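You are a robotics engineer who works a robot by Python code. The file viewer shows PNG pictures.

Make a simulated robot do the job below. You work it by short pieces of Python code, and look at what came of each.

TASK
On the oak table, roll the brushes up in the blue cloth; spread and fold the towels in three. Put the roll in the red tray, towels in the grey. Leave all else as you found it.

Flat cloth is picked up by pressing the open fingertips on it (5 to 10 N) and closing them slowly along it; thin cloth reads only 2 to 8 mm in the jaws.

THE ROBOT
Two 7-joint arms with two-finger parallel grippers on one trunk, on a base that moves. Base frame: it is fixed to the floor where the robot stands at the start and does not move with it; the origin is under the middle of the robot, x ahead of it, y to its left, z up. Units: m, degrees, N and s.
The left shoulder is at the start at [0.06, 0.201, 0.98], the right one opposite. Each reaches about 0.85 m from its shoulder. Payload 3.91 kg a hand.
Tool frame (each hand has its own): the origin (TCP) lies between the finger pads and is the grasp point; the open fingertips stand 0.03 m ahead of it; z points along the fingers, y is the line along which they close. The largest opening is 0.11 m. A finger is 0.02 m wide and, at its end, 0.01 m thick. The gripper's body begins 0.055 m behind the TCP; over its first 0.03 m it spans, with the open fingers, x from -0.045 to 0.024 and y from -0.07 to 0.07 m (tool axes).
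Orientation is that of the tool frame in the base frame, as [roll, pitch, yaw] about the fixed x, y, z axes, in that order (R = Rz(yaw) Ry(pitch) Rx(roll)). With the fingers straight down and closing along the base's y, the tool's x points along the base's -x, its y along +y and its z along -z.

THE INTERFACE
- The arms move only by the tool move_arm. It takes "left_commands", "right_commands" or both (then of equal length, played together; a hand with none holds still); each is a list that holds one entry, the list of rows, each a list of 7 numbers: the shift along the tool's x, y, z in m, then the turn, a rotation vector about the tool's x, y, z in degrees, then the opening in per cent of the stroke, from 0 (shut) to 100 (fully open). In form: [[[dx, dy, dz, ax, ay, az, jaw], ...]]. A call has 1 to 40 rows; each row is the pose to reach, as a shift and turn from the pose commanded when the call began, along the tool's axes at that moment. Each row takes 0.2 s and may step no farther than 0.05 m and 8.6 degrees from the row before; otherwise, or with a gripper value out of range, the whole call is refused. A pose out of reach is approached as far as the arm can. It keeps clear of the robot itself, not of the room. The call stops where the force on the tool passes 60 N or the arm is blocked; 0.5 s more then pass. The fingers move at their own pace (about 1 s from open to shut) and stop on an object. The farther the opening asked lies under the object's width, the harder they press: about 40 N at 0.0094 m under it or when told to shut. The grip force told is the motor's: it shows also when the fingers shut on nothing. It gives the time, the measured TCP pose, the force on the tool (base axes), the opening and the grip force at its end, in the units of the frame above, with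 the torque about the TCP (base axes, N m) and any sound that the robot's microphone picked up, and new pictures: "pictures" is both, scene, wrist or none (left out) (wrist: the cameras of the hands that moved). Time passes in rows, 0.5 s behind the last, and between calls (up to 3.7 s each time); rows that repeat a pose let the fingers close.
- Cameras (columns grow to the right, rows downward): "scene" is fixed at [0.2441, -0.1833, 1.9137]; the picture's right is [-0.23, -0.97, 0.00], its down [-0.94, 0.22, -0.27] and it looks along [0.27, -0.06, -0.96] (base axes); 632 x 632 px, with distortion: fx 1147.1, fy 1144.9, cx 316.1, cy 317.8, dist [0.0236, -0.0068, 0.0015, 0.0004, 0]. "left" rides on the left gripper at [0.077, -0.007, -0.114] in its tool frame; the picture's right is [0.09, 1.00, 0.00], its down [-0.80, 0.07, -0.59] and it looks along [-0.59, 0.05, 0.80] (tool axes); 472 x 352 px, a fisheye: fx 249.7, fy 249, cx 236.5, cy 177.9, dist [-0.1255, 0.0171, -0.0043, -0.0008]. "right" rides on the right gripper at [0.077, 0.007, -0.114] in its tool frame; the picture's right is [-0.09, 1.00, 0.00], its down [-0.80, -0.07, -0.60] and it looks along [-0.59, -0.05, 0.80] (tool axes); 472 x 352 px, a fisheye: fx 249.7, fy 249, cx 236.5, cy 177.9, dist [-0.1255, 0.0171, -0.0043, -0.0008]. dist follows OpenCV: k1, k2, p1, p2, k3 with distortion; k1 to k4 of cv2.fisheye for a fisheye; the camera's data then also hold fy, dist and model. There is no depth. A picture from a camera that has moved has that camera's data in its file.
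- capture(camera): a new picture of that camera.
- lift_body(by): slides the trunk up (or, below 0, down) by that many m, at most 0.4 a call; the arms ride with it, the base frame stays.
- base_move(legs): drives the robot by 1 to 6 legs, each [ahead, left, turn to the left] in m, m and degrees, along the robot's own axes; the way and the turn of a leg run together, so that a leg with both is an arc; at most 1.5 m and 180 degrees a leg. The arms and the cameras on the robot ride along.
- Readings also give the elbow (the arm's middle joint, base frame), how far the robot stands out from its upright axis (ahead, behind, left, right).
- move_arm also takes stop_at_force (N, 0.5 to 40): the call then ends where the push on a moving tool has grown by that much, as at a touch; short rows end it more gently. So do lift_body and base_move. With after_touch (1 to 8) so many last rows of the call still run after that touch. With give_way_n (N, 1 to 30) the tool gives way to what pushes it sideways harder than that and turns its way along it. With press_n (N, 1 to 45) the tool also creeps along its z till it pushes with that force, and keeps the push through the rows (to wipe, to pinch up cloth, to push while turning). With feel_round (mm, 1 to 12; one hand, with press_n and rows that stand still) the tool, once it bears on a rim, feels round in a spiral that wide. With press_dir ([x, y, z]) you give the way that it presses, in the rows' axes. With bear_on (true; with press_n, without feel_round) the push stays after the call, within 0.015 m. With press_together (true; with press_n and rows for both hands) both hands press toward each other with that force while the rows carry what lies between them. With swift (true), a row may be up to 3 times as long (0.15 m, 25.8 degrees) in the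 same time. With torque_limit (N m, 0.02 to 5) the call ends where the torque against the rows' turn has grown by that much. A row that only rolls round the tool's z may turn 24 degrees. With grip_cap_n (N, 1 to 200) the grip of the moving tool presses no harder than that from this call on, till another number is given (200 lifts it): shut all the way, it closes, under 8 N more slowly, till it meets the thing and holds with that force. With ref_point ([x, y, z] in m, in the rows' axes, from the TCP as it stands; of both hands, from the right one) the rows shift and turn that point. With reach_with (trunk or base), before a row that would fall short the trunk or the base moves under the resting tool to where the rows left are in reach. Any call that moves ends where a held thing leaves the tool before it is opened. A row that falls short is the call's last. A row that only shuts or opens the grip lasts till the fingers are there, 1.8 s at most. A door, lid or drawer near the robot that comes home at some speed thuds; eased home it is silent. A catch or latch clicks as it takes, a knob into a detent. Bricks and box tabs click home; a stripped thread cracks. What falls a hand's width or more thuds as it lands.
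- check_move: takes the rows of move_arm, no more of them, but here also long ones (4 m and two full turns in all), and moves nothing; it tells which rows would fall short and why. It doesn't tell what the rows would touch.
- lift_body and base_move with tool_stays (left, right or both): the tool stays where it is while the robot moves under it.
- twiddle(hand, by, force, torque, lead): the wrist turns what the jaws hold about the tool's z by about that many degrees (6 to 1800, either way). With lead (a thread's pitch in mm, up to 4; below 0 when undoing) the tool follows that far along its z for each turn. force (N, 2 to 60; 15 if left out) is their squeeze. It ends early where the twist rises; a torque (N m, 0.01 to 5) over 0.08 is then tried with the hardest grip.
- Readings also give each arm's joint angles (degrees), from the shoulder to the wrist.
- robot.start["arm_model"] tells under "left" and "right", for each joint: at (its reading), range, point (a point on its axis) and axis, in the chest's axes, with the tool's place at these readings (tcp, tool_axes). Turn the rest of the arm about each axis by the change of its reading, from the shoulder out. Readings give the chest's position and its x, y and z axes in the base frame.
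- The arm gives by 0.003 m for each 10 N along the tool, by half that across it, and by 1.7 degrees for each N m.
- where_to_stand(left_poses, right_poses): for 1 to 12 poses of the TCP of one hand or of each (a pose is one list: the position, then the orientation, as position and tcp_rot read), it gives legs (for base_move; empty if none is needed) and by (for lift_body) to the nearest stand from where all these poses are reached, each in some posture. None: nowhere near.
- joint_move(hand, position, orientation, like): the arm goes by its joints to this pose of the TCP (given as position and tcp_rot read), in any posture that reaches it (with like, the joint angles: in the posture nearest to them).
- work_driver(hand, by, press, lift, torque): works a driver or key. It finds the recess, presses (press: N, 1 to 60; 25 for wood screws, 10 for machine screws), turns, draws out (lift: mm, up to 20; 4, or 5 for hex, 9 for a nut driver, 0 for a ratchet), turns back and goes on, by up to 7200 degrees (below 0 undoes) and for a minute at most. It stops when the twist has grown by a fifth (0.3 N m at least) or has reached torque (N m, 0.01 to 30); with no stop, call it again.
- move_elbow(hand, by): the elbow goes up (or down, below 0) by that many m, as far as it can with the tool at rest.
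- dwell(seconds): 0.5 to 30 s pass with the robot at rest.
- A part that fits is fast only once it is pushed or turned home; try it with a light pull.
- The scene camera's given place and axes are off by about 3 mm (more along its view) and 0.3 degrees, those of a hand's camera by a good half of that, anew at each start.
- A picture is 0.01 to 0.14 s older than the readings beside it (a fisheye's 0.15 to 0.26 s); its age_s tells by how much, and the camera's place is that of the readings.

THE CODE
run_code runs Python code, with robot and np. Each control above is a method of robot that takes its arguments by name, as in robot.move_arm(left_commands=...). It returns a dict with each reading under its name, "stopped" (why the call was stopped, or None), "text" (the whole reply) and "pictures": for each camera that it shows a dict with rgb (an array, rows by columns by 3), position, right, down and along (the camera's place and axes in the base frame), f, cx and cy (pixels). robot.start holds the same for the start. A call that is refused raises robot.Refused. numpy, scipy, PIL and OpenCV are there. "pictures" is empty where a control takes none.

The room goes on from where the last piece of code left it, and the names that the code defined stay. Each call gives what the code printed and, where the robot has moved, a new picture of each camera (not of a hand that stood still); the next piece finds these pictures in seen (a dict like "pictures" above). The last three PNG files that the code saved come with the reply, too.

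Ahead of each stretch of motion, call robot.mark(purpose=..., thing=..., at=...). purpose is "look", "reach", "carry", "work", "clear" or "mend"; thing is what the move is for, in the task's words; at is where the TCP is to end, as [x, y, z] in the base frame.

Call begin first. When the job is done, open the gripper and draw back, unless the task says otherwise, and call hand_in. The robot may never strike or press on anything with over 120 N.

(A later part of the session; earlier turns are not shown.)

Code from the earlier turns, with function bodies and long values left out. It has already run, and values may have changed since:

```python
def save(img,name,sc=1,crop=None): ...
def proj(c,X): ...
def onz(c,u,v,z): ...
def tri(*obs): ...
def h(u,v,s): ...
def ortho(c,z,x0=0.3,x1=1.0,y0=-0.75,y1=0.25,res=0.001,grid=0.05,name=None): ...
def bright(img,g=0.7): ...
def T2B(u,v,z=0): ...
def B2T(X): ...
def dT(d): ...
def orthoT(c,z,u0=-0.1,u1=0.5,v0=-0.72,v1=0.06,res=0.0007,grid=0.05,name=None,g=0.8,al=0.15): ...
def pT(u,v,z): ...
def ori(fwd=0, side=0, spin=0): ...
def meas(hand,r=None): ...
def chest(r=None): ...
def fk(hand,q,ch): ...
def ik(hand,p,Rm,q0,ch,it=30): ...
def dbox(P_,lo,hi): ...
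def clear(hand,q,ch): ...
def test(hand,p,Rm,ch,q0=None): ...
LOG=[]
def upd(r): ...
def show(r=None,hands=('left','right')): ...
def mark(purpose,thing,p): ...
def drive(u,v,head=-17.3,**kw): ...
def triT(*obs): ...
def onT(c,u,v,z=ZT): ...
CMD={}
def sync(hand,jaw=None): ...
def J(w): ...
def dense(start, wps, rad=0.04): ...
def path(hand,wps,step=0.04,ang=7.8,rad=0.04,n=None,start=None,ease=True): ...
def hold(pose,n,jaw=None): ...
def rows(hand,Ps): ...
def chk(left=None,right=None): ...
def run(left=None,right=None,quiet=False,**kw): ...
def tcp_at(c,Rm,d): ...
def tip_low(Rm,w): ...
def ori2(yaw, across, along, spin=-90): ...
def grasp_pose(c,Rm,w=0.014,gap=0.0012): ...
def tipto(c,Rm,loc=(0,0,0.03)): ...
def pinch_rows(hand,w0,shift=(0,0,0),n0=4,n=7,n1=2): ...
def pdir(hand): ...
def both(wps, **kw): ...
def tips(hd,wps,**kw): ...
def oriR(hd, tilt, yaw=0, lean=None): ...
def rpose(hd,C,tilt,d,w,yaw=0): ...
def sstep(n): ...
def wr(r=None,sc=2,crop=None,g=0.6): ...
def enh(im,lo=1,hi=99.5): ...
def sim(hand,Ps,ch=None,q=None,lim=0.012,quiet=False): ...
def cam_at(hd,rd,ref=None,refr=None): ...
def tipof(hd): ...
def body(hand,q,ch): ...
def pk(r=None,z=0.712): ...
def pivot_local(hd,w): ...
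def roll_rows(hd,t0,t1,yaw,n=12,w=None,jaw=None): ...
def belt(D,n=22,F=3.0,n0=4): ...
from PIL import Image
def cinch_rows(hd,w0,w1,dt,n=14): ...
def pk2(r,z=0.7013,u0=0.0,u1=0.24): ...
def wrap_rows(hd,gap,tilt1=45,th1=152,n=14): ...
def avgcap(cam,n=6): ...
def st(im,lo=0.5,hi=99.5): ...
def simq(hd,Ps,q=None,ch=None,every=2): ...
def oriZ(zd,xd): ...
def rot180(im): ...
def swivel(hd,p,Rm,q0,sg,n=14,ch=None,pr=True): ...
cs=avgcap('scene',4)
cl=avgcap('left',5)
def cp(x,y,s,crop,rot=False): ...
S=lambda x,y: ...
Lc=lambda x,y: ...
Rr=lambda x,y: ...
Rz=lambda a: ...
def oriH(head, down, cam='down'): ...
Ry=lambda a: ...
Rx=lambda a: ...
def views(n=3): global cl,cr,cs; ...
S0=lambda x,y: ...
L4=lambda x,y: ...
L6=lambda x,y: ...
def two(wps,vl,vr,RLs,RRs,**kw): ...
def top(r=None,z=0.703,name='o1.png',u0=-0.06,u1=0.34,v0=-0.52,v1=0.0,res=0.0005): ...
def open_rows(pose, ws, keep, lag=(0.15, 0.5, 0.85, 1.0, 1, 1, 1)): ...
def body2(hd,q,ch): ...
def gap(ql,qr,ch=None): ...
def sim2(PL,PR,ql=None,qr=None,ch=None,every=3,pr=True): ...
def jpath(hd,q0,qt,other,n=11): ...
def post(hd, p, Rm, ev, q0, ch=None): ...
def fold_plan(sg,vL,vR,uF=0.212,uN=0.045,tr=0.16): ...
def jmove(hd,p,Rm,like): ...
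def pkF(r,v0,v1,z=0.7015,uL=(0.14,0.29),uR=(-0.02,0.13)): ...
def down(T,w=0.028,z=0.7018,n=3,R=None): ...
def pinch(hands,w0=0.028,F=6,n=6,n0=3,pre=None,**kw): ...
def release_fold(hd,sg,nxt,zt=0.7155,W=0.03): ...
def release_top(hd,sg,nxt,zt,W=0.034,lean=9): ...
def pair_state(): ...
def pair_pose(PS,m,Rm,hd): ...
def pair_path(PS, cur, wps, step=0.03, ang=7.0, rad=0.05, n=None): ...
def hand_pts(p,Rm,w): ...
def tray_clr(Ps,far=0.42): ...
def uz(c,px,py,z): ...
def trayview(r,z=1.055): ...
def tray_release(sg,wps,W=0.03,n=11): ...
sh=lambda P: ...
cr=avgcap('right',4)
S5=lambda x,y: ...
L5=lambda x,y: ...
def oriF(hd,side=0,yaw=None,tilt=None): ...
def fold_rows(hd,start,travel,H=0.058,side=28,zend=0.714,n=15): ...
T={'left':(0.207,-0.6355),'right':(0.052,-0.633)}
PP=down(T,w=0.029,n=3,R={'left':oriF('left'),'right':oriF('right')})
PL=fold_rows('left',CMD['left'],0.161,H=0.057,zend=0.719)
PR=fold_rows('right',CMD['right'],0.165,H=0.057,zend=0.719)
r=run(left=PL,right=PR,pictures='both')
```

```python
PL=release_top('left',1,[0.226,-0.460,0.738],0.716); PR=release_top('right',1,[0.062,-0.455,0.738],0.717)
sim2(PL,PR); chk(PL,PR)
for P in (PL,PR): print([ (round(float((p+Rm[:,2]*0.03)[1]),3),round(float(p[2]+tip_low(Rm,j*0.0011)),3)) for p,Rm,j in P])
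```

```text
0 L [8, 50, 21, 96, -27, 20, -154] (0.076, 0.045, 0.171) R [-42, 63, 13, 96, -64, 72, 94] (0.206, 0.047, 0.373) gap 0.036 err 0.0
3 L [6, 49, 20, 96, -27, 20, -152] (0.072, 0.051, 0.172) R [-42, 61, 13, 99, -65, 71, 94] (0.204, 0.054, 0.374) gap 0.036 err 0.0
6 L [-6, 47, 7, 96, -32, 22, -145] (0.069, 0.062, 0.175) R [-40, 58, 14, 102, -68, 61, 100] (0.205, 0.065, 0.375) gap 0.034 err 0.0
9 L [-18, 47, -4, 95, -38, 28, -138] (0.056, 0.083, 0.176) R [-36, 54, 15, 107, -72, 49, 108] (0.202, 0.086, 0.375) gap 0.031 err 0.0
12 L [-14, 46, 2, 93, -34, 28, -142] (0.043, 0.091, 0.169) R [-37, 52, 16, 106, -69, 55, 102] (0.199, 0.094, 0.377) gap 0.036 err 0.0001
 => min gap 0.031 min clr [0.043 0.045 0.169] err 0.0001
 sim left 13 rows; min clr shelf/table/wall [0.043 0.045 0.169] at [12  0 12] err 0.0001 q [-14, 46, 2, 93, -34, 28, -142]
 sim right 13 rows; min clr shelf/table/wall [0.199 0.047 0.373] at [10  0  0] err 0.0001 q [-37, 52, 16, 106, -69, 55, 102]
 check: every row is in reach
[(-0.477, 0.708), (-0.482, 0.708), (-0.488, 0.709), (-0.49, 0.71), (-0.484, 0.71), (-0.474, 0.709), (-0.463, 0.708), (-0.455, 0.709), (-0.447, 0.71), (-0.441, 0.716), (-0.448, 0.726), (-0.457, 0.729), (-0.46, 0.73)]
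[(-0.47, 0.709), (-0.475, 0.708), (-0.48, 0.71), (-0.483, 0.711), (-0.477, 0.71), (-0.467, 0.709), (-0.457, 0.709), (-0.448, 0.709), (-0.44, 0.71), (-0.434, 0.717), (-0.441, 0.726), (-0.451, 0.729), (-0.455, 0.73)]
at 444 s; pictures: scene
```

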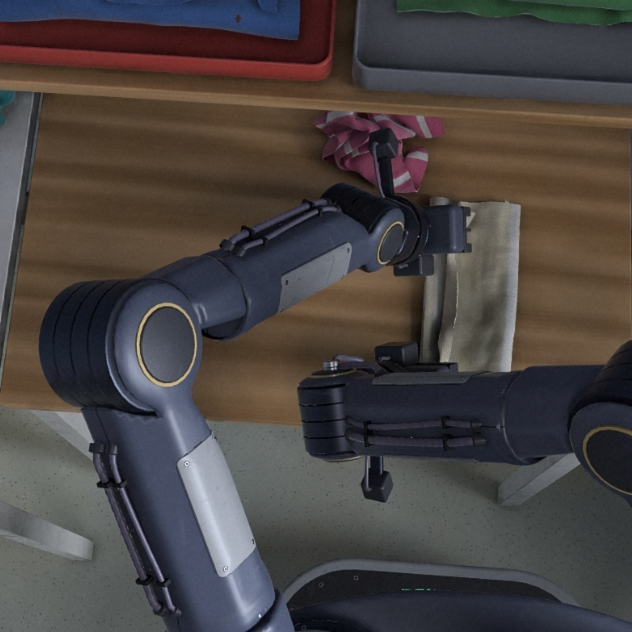

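```python
mark('clear','beige towel: let go of the second fold',PL[-1][0])
r=run(left=PL,right=PR,pictures='both')
top(r,v0=-0.72,v1=-0.25)
pkF(r,-0.62,-0.36,z=0.706)
print(tipof('left'),tipof('right'))
```

```text
t 447.1 stopped: None chest [-0.341 -0.513  0.921]
  left p [ 0.2165 -0.4556  0.766 ] z [ 0.32 -0.17 -0.93] y [-0.06 -0.99  0.16] F [ 0.1 -0.2  0. ] w 0.0339 gf 0.1 q [-13, 46, 3, 94, -35, 28, -141] clr (0.043, 0.092, 0.17)
  right p [ 0.0501 -0.4502  0.7648] z [ 0.41 -0.17 -0.9 ] y [ 0.06  0.99 -0.16] F [0.2 1.2 0.1] w 0.0341 gf 0.0 q [-37, 52, 16, 106, -69, 56, 103] clr (0.201, 0.094, 0.378)
  > left joints allow a turn about the tool's z of: [50.0, -270.0]
  > right joints allow a turn about the tool's z of: [150.0, -280.0]
[ 0.22622053 -0.46072264  0.73808248] [ 0.0623011  -0.4551871   0.73784386]
at 447 s; pictures: scene, right, left, o1.png, o2.png
```

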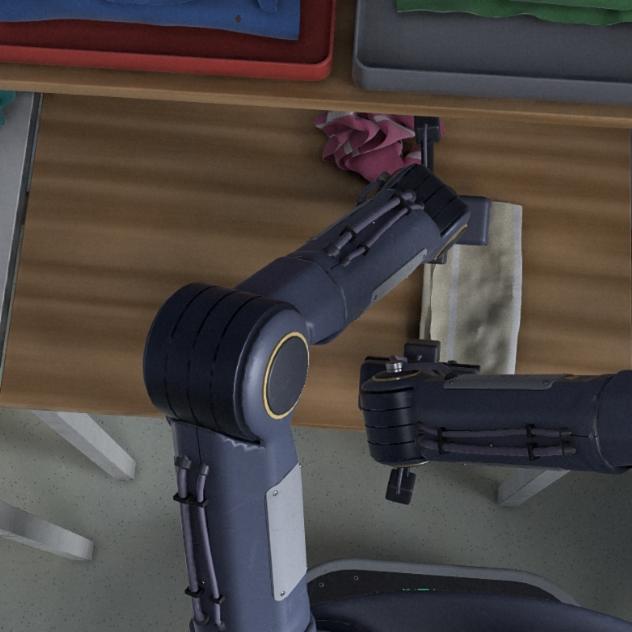

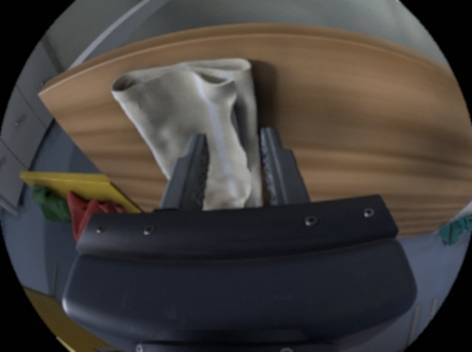

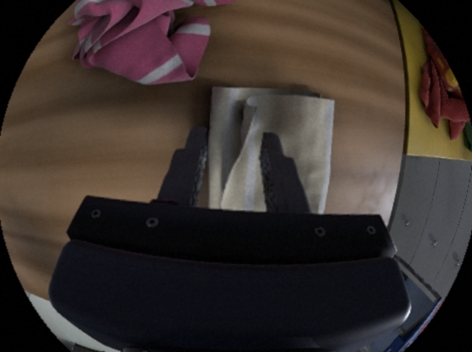

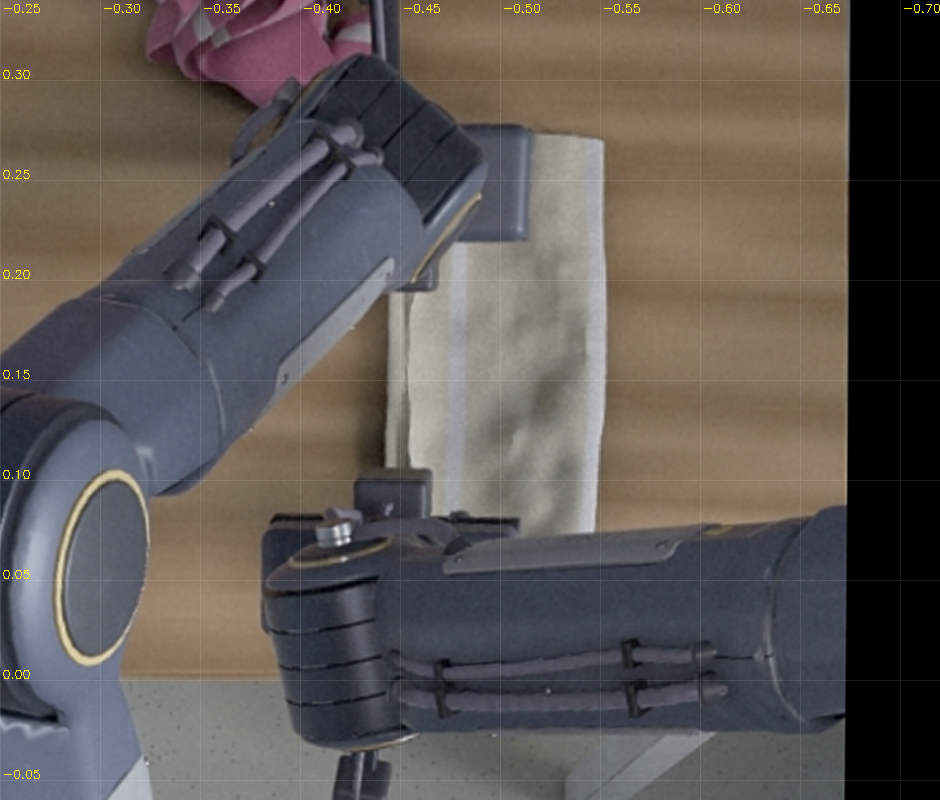

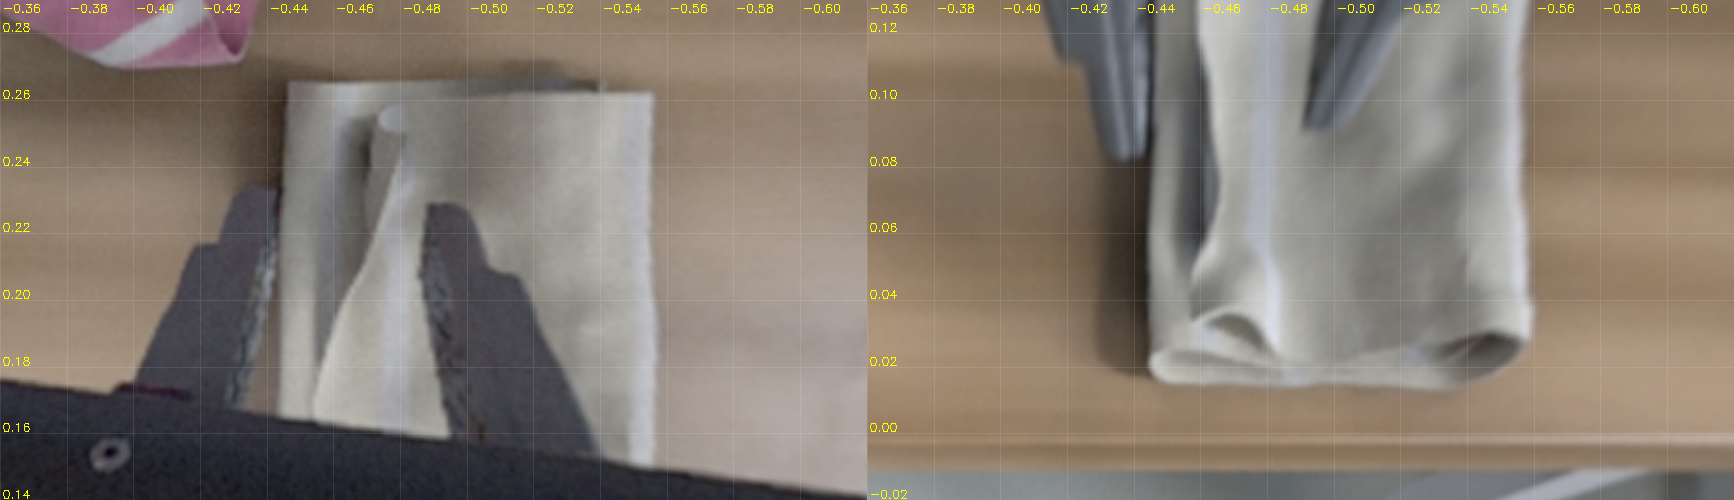

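```python
views(4)
a=Image.fromarray(bright(cl['rgb'][60:220,170:350])).resize((1080,960),Image.BICUBIC); a.save('o1.png')
b=Image.fromarray(bright(cr['rgb'][40:220,90:290])).resize((1000,900),Image.BICUBIC); b.save('o2.png')
```

```text
at 447 s; pictures: o1.png, o2.png
```

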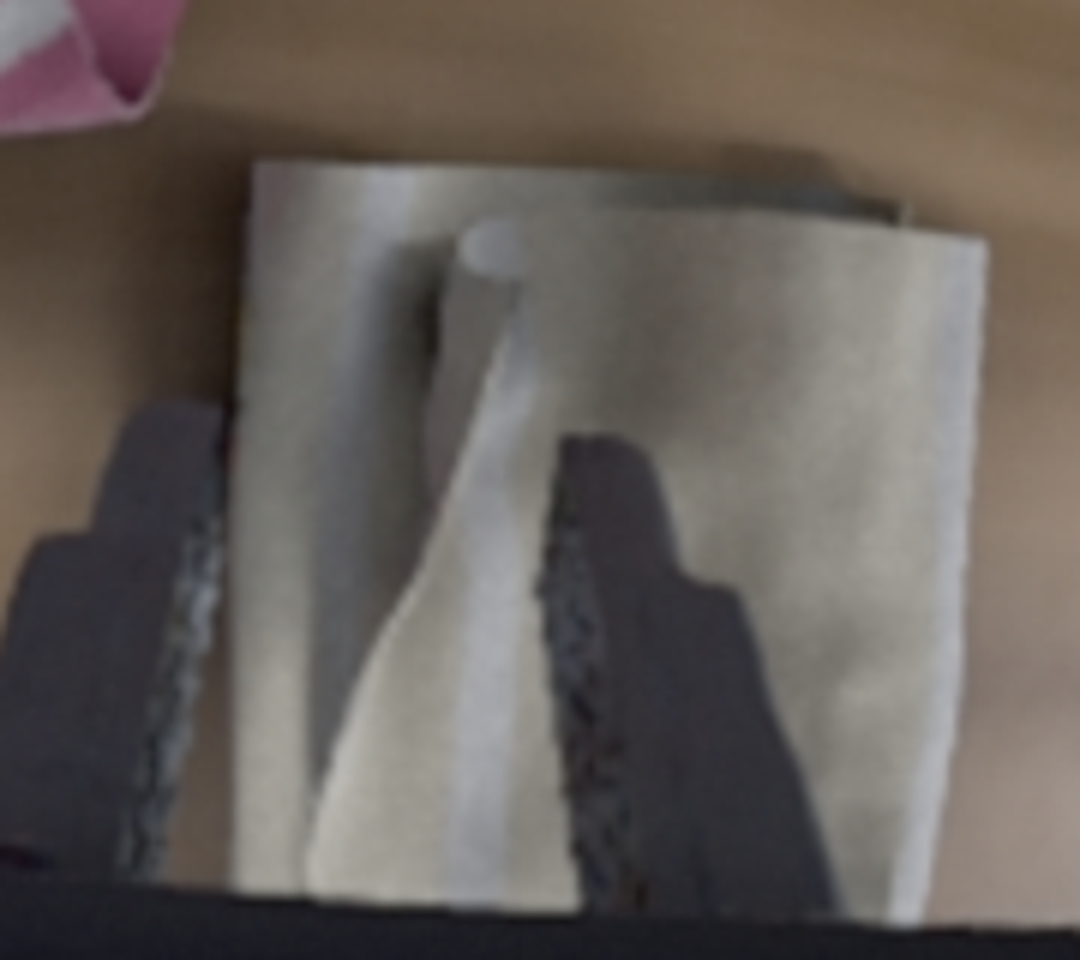

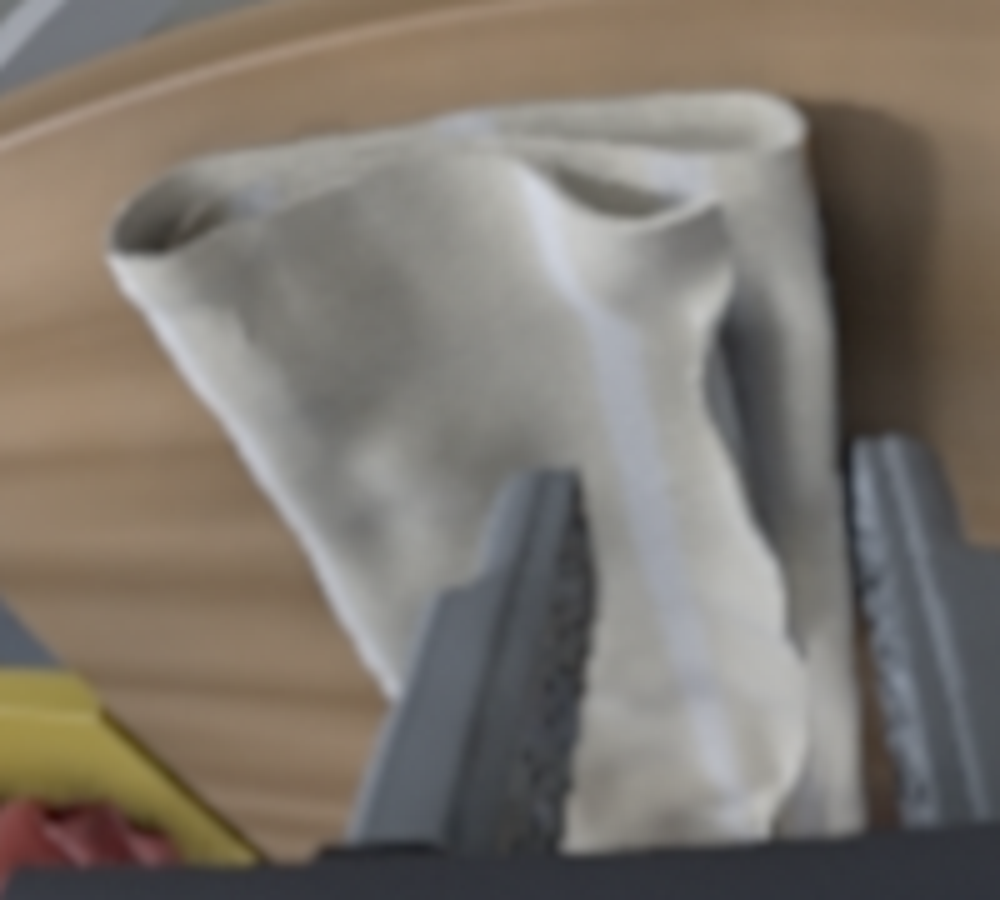

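```python
T={'left':(0.233,-0.4615),'right':(0.056,-0.458)}
RR={hd:Rx(-6)@oriF(hd) for hd in T}
PP=down(T,w=0.042,z=0.7012,n=4,R=RR)
# open a little early so that the finger comes down beside the raised corner
for hd in PP:
    for k in PP[hd]: k[2]=J(0.042)
sim2(PP['left'],PP['right'])
mark('reach','folded beige towel',PP['left'][-1][0])
r=pinch(('left','right'),w0=0.042,F=6,n=7,pre=PP,pictures='both')
pkF(r,-0.62,-0.36,z=0.706)
print(tipof('left'),tipof('right'))
```

```text
0 L [-13, 47, 2, 93, -36, 28, -141] (0.046, 0.086, 0.168) R [-37, 53, 16, 107, -70, 54, 104] (0.202, 0.088, 0.378) gap 0.039 err 0.0001
3 L [-15, 51, -1, 91, -38, 27, -138] (0.061, 0.065, 0.162) R [-37, 55, 14, 110, -75, 49, 110] (0.215, 0.068, 0.383) gap 0.051 err 0.0001
 => min gap 0.039 min clr [0.046 0.065 0.162] err 0.0002
t 452.3 stopped: None chest [-0.341 -0.513  0.921]
  left p [ 0.2251 -0.4595  0.7331] z [ 0.33 -0.12 -0.94] y [-0.06 -0.99  0.11] F [-0.5 -0.6  7. ] w 0.003 gf 39.3 q [-15, 51, -1, 91, -38, 26, -138] clr (0.063, 0.063, 0.163)
  right p [ 0.0459 -0.4545  0.7331] z [ 0.41 -0.12 -0.9 ] y [ 0.06  0.99 -0.1 ] F [1.3 1.9 4.3] w 0.0025 gf 40.3 q [-36, 55, 14, 110, -76, 50, 111] clr (0.215, 0.066, 0.383)
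  > left joints allow a turn about the tool's z of: [50.0, -250.0]
  > right joints allow a turn about the tool's z of: [160.0, -280.0]
[ 0.23541939 -0.46324905  0.70303222] [ 0.05828153 -0.45833932  0.70484182]
at 452 s; pictures: scene, right, left, o2.png
```

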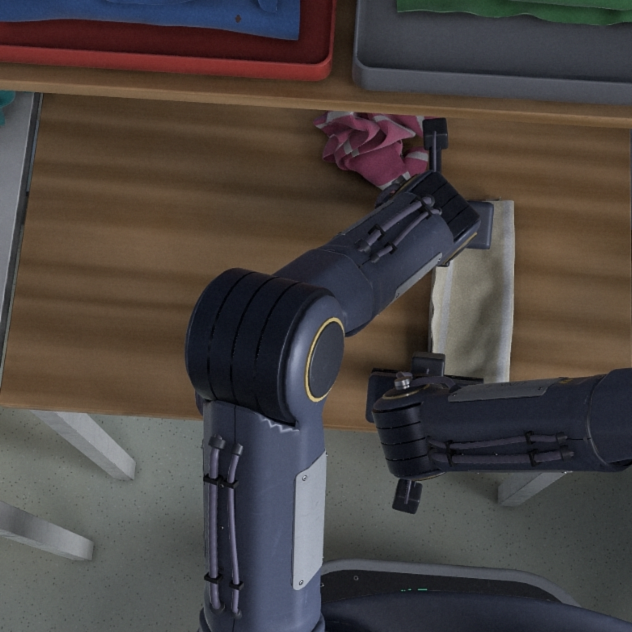

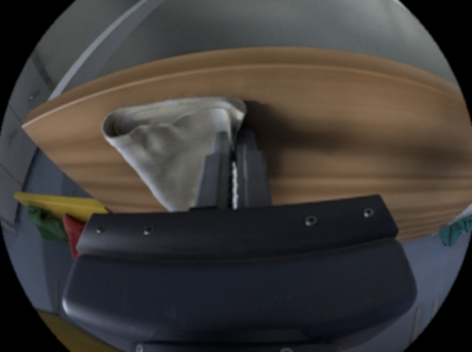

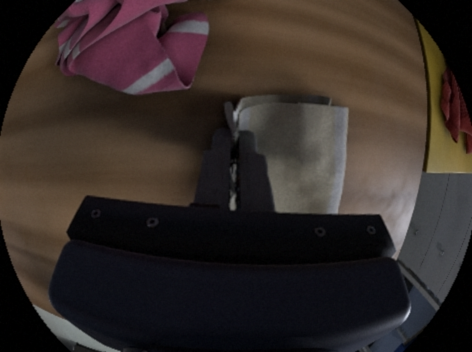

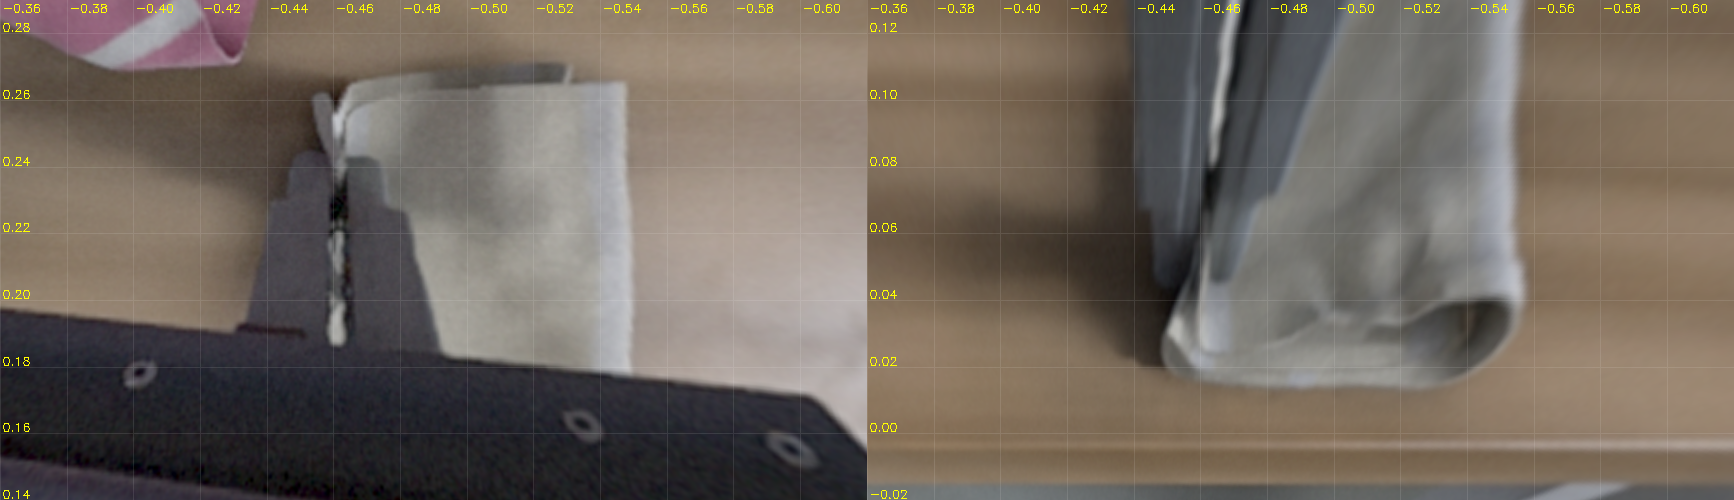

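```python
for i,L in enumerate(LOG):
    if 240<L['time_s']<345:
        pl,Rl=meas('left',L); pr,Rr=meas('right',L)
        print(i,L['time_s'],'ch',chest(L)[0][2].round(3),'L',(pl+Rl[:,2]*0.03).round(3),Rl[:,2].round(2),L['left_grip_width'],np.round(L['left_joint angles']).astype(int).tolist(),'| R',(pr+Rr[:,2]*0.03).round(3),Rr[:,2].round(2),L['right_grip_width'],np.round(L['right_joint angles']).astype(int).tolist())
```

```text
70 241.5 ch 0.981 L [ 0.057 -0.156  0.926] [ 0.22 -0.57 -0.79] 0.0407 [5, 13, 4, 113, 22, 43, -112] | R [ 0.086 -0.401  1.109] [ 0.52  0.21 -0.83] 0.0018 [-92, 42, -108, 96, -137, -66, 65]
71 248.0 ch 0.981 L [ 0.03  -0.215  0.925] [ 0.13 -0.96 -0.26] 0.0497 [25, 29, 14, 118, 61, 59, -143] | R [ 0.13  -0.385  1.11 ] [ 0.07  0.54 -0.84] 0.0018 [-45, 33, -62, 65, -138, -94, -11]
72 251.1 ch 0.98 L [ 0.147 -0.267  0.84 ] [ 0.3  -0.92 -0.26] 0.0497 [20, 52, 16, 102, 75, 44, -153] | R [ 0.13  -0.385  1.11 ] [ 0.07  0.54 -0.84] 0.0018 [-45, 33, -62, 66, -138, -94, -11]
73 253.9 ch 0.98 L [ 0.162 -0.323  0.825] [ 0.3  -0.92 -0.26] 0.002 [15, 59, 19, 98, 80, 38, -155] | R [ 0.13  -0.385  1.11 ] [ 0.07  0.54 -0.84] 0.0018 [-45, 33, -62, 66, -138, -94, -11]
74 259.0 ch 0.981 L [ 0.039 -0.11   0.97 ] [ 0.21 -0.14 -0.97] 0.0019 [-34, 7, -23, 108, -14, 56, -74] | R [ 0.045 -0.396  0.97 ] [ 0.11  0.54 -0.83] 0.0018 [-57, 22, -67, 106, -142, -65, -23]
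75 265.2 ch 0.981 L [ 0.205 -0.106  0.718] [ 0.17 -0.1  -0.98] 0.0019 [-6, 55, -12, 83, -8, 33, -85] | R [ 0.206 -0.396  0.719] [ 0.11  0.53 -0.84] 0.0018 [-17, 67, -42, 77, -115, -58, -44]
76 266.5 ch 0.981 L [ 0.231 -0.106  0.708] [ 0.24 -0.04 -0.97] 0.0019 [-10, 58, -15, 80, -10, 29, -81] | R [ 0.232 -0.395  0.709] [ 0.11  0.53 -0.84] 0.0018 [-15, 71, -42, 69, -116, -60, -40]
77 268.9 ch 0.981 L [ 0.272 -0.106  0.739] [ 0.47 -0.03 -0.88] 0.0339 [-13, 56, -19, 83, -12, 15, -78] | R [ 0.211 -0.432  0.749] [ 0.1   0.53 -0.84] 0.0338 [-15, 64, -45, 75, -118, -64, -43]
78 272.0 ch 0.981 L [ 0.271 -0.106  0.738] [ 0.47 -0.03 -0.88] 0.0339 [-13, 57, -19, 83, -12, 15, -78] | R [ 0.045 -0.392  0.8  ] [ 0.39  0.   -0.92] 0.0338 [-1, 32, 22, 127, -86, 36, 92]
79 275.8 ch 0.981 L [ 0.214 -0.391  0.722] [ 0.29  0.   -0.96] 0.0279 [-31, 76, 1, 60, -38, 46, -125] | R [ 0.041 -0.388  0.722] [ 0.39 -0.   -0.92] 0.0278 [0, 47, 17, 127, -111, 37, 114]
80 277.4 ch 0.981 L [ 0.215 -0.389  0.706] [ 0.29  0.   -0.96] 0.0279 [-30, 77, 0, 60, -38, 44, -124] | R [ 0.043 -0.39   0.706] [ 0.39 -0.   -0.92] 0.0278 [1, 50, 16, 126, -115, 38, 116]
81 290.5 ch 0.981 L [ 0.216 -0.39   0.704] [ 0.3  -0.   -0.96] 0.0019 [-30, 78, 0, 59, -39, 44, -125] | R [ 0.043 -0.39   0.705] [ 0.39  0.   -0.92] 0.0019 [1, 50, 17, 126, -116, 38, 117]
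82 294.6 ch 0.981 L [ 0.216 -0.223  0.712] [ 0.29 -0.45 -0.84] 0.0019 [13, 61, 23, 86, -33, 21, -154] | R [ 0.043 -0.223  0.714] [ 0.39 -0.43 -0.81] 0.0018 [-35, 74, 19, 90, -76, 73, 96]
83 298.4 ch 0.98 L [ 0.216 -0.101  0.723] [ 0.3  -0.   -0.96] 0.0269 [-2, 53, -1, 87, -42, 28, -146] | R [ 0.044 -0.1    0.726] [ 0.39 -0.   -0.92] 0.0274 [-33, 73, 26, 87, -81, 56, 105]
84 299.4 ch 0.98 L [ 0.219 -0.105  0.705] [ 0.3  -0.   -0.96] 0.0269 [-2, 56, -2, 86, -42, 27, -145] | R [ 0.047 -0.104  0.705] [ 0.39 -0.   -0.92] 0.0274 [-33, 75, 24, 87, -82, 54, 107]
85 313.2 ch 0.98 L [ 0.221 -0.106  0.704] [ 0.3   0.   -0.96] 0.0019 [-2, 56, -2, 85, -43, 27, -145] | R [ 0.049 -0.104  0.705] [ 0.39 -0.   -0.92] 0.0022 [-33, 75, 24, 86, -83, 53, 107]
86 317.3 ch 0.981 L [ 0.221 -0.268  0.719] [ 0.29  0.45 -0.84] 0.0019 [-33, 78, -10, 60, -48, 61, -126] | R [ 0.049 -0.269  0.722] [ 0.38  0.43 -0.82] 0.0022 [11, 58, 31, 123, -137, 28, 139]
87 320.4 ch 0.981 L [ 0.218 -0.279  0.738] [ 0.29  0.15 -0.94] 0.0339 [-26, 67, -3, 71, -44, 46, -127] | R [ 0.052 -0.278  0.738] [ 0.39  0.15 -0.91] 0.0342 [-11, 51, 19, 119, -103, 34, 119]
88 321.5 ch 0.981 L [ 0.218 -0.278  0.707] [ 0.29  0.1  -0.95] 0.0389 [-24, 69, -3, 73, -45, 41, -126] | R [ 0.052 -0.278  0.708] [ 0.39  0.09 -0.91] 0.0392 [-13, 57, 18, 117, -107, 37, 122]
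89 326.5 ch 0.981 L [ 0.219 -0.277  0.705] [ 0.3   0.1  -0.95] 0.0025 [-24, 69, -3, 72, -45, 40, -126] | R [ 0.055 -0.278  0.706] [ 0.39  0.1  -0.91] 0.003 [-12, 58, 17, 116, -108, 36, 122]
90 330.6 ch 0.981 L [ 0.1   -0.177  1.099] [ 0.58  0.29 -0.76] 0.0025 [-69, 18, -34, 94, -46, 67, -37] | R [ 0.099 -0.341  1.1  ] [ 0.56  0.39 -0.73] 0.0029 [14, 6, 44, 101, -20, 42, -66]
91 332.9 ch 1.101 L [ 0.1   -0.177  1.217] [ 0.58  0.29 -0.76] 0.0025 [-70, 18, -36, 94, -45, 67, -37] | R [ 0.1   -0.341  1.219] [ 0.56  0.39 -0.73] 0.0029 [16, 6, 46, 101, -20, 42, -65]
92 335.0 ch 1.101 L [ 0.143 -0.412  1.218] [ 0.58  0.29 -0.76] 0.0025 [-70, 18, -36, 94, -45, 67, -37] | R [ 0.142 -0.577  1.22 ] [ 0.56  0.39 -0.73] 0.0029 [16, 6, 46, 101, -20, 43, -65]
93 342.1 ch 1.101 L [ 0.395 -0.422  1.147] [ 0.65  0.3  -0.7 ] 0.0025 [-36, 55, -28, 49, -32, 54, -53] | R [ 0.393 -0.587  1.149] [ 0.62  0.39 -0.68] 0.0029 [5, 48, 36, 58, -38, 44, -76]
94 344.7 ch 1.101 L [ 0.327 -0.424  1.067] [ 0.41  0.29 -0.86] 0.0025 [-36, 54, -26, 59, -27, 61, -57] | R [ 0.326 -0.588  1.069] [ 0.4   0.39 -0.83] 0.0029 [9, 47, 37, 68, -35, 50, -70]
at 452 s; pictures: none, as the robot has not moved
```

```python
m0,PS=pair_state(); print(m0,PS['left'][0])
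RC=Ry(31)@Rz(91.6)
PL,PR,cur=pair_path(PS,(m0,np.eye(3)),[([0.135,-0.485,0.77],Rz(8)),([0.105,-0.50,0.90],Ry(10)@Rz(50)),([0.10,-0.501,1.04],RC)])
print(len(PL)); ql,qr=sim2(PL,PR,every=2); chk(PL,PR)
print(PL[-1][1][:,2].round(2),PR[-1][1][:,2].round(2))
```

```text
[ 0.14685046 -0.46079419  0.70393702] [ 0.08856893 -0.00245486 -0.0009048 ]
16
0 L [-17, 50, -1, 91, -37, 28, -136] (0.053, 0.075, 0.164) R [-35, 52, 15, 112, -76, 49, 108] (0.213, 0.08, 0.387) gap 0.05 err 0.0
2 L [-24, 43, -5, 93, -35, 34, -125] (0.031, 0.132, 0.183) R [-30, 38, 19, 120, -73, 48, 94] (0.206, 0.136, 0.392) gap 0.056 err 0.0
4 L [-34, 36, -12, 97, -36, 38, -109] (-0.004, 0.177, 0.215) R [-24, 26, 23, 127, -72, 43, 75] (0.183, 0.178, 0.388) gap 0.073 err 0.0001
6 L [-43, 31, -19, 99, -38, 44, -93] (0.018, 0.217, 0.25) R [-15, 14, 27, 129, -63, 36, 49] (0.158, 0.213, 0.381) gap 0.077 err 0.0
8 L [-51, 25, -24, 100, -40, 51, -78] (0.035, 0.253, 0.268) R [-6, 5, 30, 128, -46, 32, 13] (0.14, 0.245, 0.372) gap 0.078 err 0.0
10 L [-59, 21, -27, 101, -43, 57, -62] (0.055, 0.285, 0.29) R [-1, -1, 29, 123, -28, 32, -21] (0.129, 0.276, 0.364) gap 0.081 err 0.0
12 L [-66, 17, -29, 101, -47, 65, -47] (0.085, 0.298, 0.317) R [-1, -4, 26, 117, -16, 36, -50] (0.123, 0.302, 0.357) gap 0.085 err 0.0
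14 L [-72, 15, -30, 99, -49, 73, -34] (0.105, 0.298, 0.333) R [-2, -4, 23, 109, -8, 41, -71] (0.112, 0.302, 0.339) gap 0.086 err 0.0
15 L [-72, 15, -30, 99, -50, 74, -31] (0.11, 0.298, 0.335) R [-3, -4, 22, 107, -7, 42, -74] (0.112, 0.302, 0.336) gap 0.086 err 0.0001
 => min gap 0.05 min clr [-0.004  0.075  0.164] err 0.0001
 sim left 16 rows; min clr shelf/table/wall [-0.004  0.075  0.164] at [4 0 0] err 0.0001 q [-72, 15, -30, 99, -50, 74, -31]
Traceback (most recent call last):
  File "code154", line 4, in <module>
    print(len(PL)); ql,qr=sim2(PL,PR,every=2); chk(PL,PR)
                                               ~~~^^^^^^^
  File "code10", line 67, in chk
    if Ps: sim(hd,Ps); Ps=Ps+hold(Ps[-1],n-len(Ps)); kw[hd+'_commands']=[rows(hd,Ps)[:40]]
           ~~~^^^^^^^
  File "code37", line 8, in sim
    if lim is not None: assert cl[:,0].min()>=lim and cl[:,2].min()>=0.01 and cl[:,1].min()>=0.004 and em<0.004,'path too tight'
                               ^^^^^^^^^^^^^^^^^^^^^^^^^^^^^^^^^^^^^^^^^^^^^^^^^^^^^^^^^^^^^^^^^^^^^^^^^^^^^^^^
AssertionError: path too tight
at 452 s; pictures: none, as the robot has not moved
```

```python
PL,PR,cur=pair_path(PS,(m0,np.eye(3)),[([0.118,-0.485,0.755],Rz(14)),([0.075,-0.50,0.84],Ry(8)@Rz(46)),([0.09,-0.501,1.04],RC)])
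print(len(PL)); ql,qr=sim2(PL,PR,every=1); chk(PL,PR)
print(PL[-1][1][:,2].round(2),PR[-1][1][:,2].round(2))
```

```text
16
0 L [-18, 50, -3, 92, -38, 27, -133] (0.058, 0.073, 0.169) R [-35, 51, 15, 114, -77, 48, 108] (0.219, 0.078, 0.393) gap 0.053 err 0.0
1 L [-23, 47, -7, 95, -37, 29, -125] (0.051, 0.095, 0.185) R [-33, 44, 16, 120, -78, 46, 103] (0.226, 0.103, 0.399) gap 0.058 err 0.0
2 L [-29, 43, -11, 98, -36, 30, -117] (0.054, 0.116, 0.204) R [-30, 38, 18, 125, -79, 43, 97] (0.224, 0.126, 0.403) gap 0.065 err 0.0
3 L [-34, 40, -15, 101, -36, 31, -109] (0.044, 0.134, 0.224) R [-28, 32, 19, 130, -80, 41, 90] (0.218, 0.145, 0.405) gap 0.071 err 0.0
4 L [-40, 37, -19, 104, -37, 32, -101] (0.035, 0.15, 0.245) R [-25, 26, 20, 133, -80, 38, 82] (0.213, 0.161, 0.407) gap 0.076 err 0.0001
5 L [-45, 35, -23, 106, -38, 35, -93] (0.04, 0.166, 0.267) R [-22, 20, 21, 136, -78, 34, 71] (0.204, 0.175, 0.407) gap 0.077 err 0.0001
6 L [-51, 32, -26, 108, -38, 37, -85] (0.056, 0.184, 0.28) R [-18, 14, 22, 137, -73, 31, 58] (0.193, 0.192, 0.406) gap 0.078 err 0.0001
7 L [-56, 29, -29, 109, -39, 41, -78] (0.075, 0.202, 0.289) R [-14, 9, 24, 136, -65, 28, 40] (0.181, 0.208, 0.402) gap 0.078 err 0.0
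8 L [-60, 26, -32, 109, -40, 45, -71] (0.072, 0.222, 0.298) R [-10, 4, 25, 135, -54, 27, 20] (0.169, 0.224, 0.397) gap 0.079 err 0.0
9 L [-64, 23, -34, 109, -42, 49, -64] (0.073, 0.242, 0.306) R [-8, 0, 25, 132, -42, 27, 0] (0.158, 0.241, 0.391) gap 0.08 err 0.0
10 L [-68, 20, -36, 108, -43, 53, -57] (0.079, 0.263, 0.314) R [-7, -3, 24, 129, -32, 28, -18] (0.149, 0.259, 0.384) gap 0.082 err 0.0
11 L [-72, 18, -38, 107, -44, 58, -51] (0.089, 0.284, 0.324) R [-8, -5, 21, 125, -23, 31, -35] (0.143, 0.279, 0.378) gap 0.083 err 0.0
12 L [-76, 16, -39, 105, -46, 63, -45] (0.1, 0.298, 0.334) R [-9, -6, 19, 120, -17, 34, -49] (0.138, 0.301, 0.372) gap 0.085 err 0.0001
13 L [-79, 15, -39, 103, -47, 68, -38] (0.107, 0.298, 0.341) R [-10, -6, 17, 115, -12, 38, -61] (0.125, 0.302, 0.36) gap 0.086 err 0.0
14 L [-81, 15, -40, 101, -47, 72, -34] (0.115, 0.298, 0.344) R [-11, -5, 15, 111, -9, 41, -69] (0.121, 0.302, 0.35) gap 0.086 err 0.0
15 L [-82, 15, -40, 100, -48, 73, -32] (0.119, 0.298, 0.345) R [-11, -5, 15, 109, -8, 42, -72] (0.122, 0.302, 0.346) gap 0.086 err 0.0002
 => min gap 0.053 min clr [0.035 0.073 0.169] err 0.0002
 sim left 16 rows; min clr shelf/table/wall [0.035 0.073 0.169] at [4 0 0] err 0.0001 q [-82, 15, -40, 100, -48, 73, -32]
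 sim right 16 rows; min clr shelf/table/wall [0.121 0.078 0.346] at [14  0 15] err 0.0002 q [-11, -5, 15, 109, -8, 42, -72]
 check: every row is in reach
[ 0.58  0.33 -0.74] [ 0.56  0.41 -0.72]
at 452 s; pictures: scene
```

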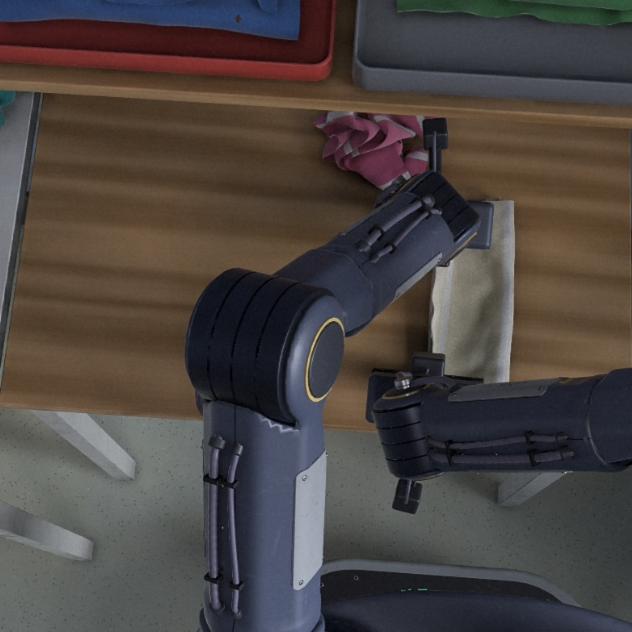

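```python
mark('carry','folded beige towel to the grey tray',[0.33,-0.501,1.10])
r=run(left=PL,right=PR,pictures='both')
print(tipof('left'),tipof('right'))
save(np.hstack([bright(r['pictures']['left']['rgb']),bright(r['pictures']['right']['rgb'])]),'o1.png')
```

```text
t 456.7 stopped: None chest [-0.342 -0.513  0.921]
  left p [ 0.0744 -0.4234  1.0617] z [ 0.58  0.33 -0.75] y [ 0.8  -0.03  0.6 ] F [ 0.4 -1.2 -0.3] w 0.0029 gf 40.1 q [-78, 14, -35, 100, -48, 74, -32] clr (0.119, 0.299, 0.345)
  right p [ 0.073  -0.6015  1.0616] z [ 0.55  0.41 -0.72] y [-0.8   0.03 -0.59] F [ 0.5  1.4 -0.2] w 0.0025 gf 39.7 q [-13, -5, 14, 109, -9, 42, -71] clr (0.123, 0.302, 0.348)
  > left joints allow a turn about the tool's z of: [140.0, -230.0]
  > right joints allow a turn about the tool's z of: [250.0, -100.0]
[ 0.09164011 -0.41345094  1.03928266] [ 0.08958346 -0.58917919  1.03987192]
at 457 s; pictures: scene, right, left, o1.png
```

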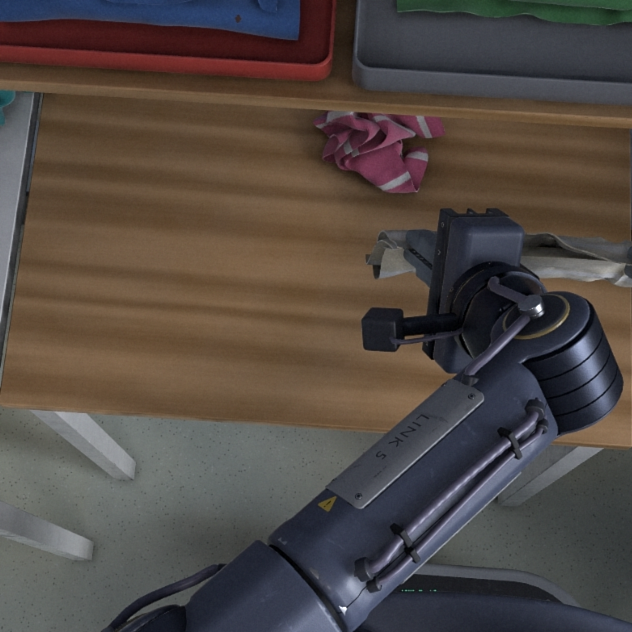

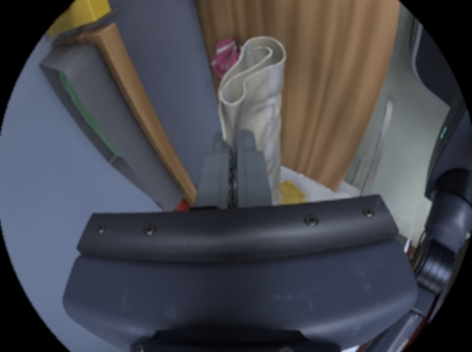

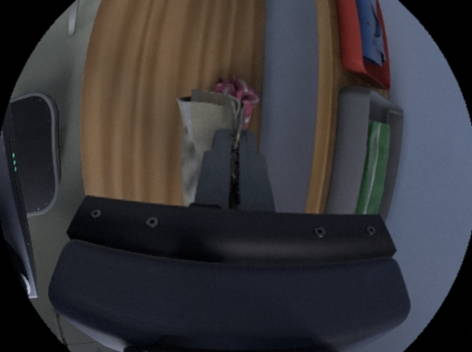

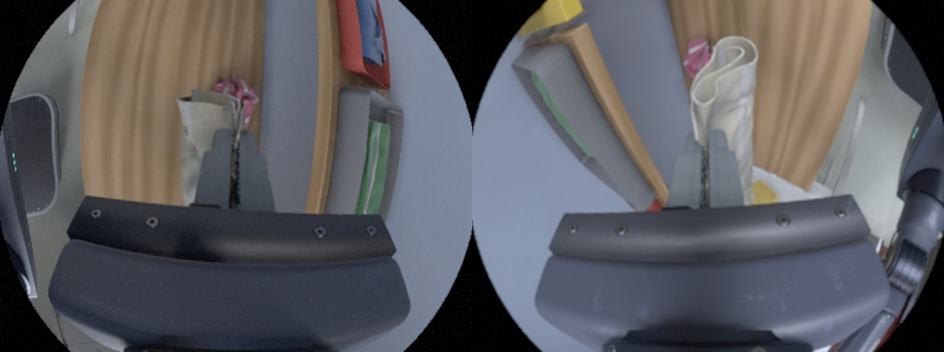

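```python
views(4)
a=Image.fromarray(bright(cl['rgb'][50:220,150:320],0.6)).resize((850,850),Image.BICUBIC)
b=Image.fromarray(bright(cr['rgb'][20:190,170:340],0.9)).resize((850,850),Image.BICUBIC)
save(np.hstack([np.array(a),np.array(b)]),'o1.png')
Image.fromarray(bright(cs['rgb'][190:330,340:632])).resize((292*5,140*5),Image.BICUBIC).save('o2.png')
```

```text
at 457 s; pictures: o1.png, o2.png
```

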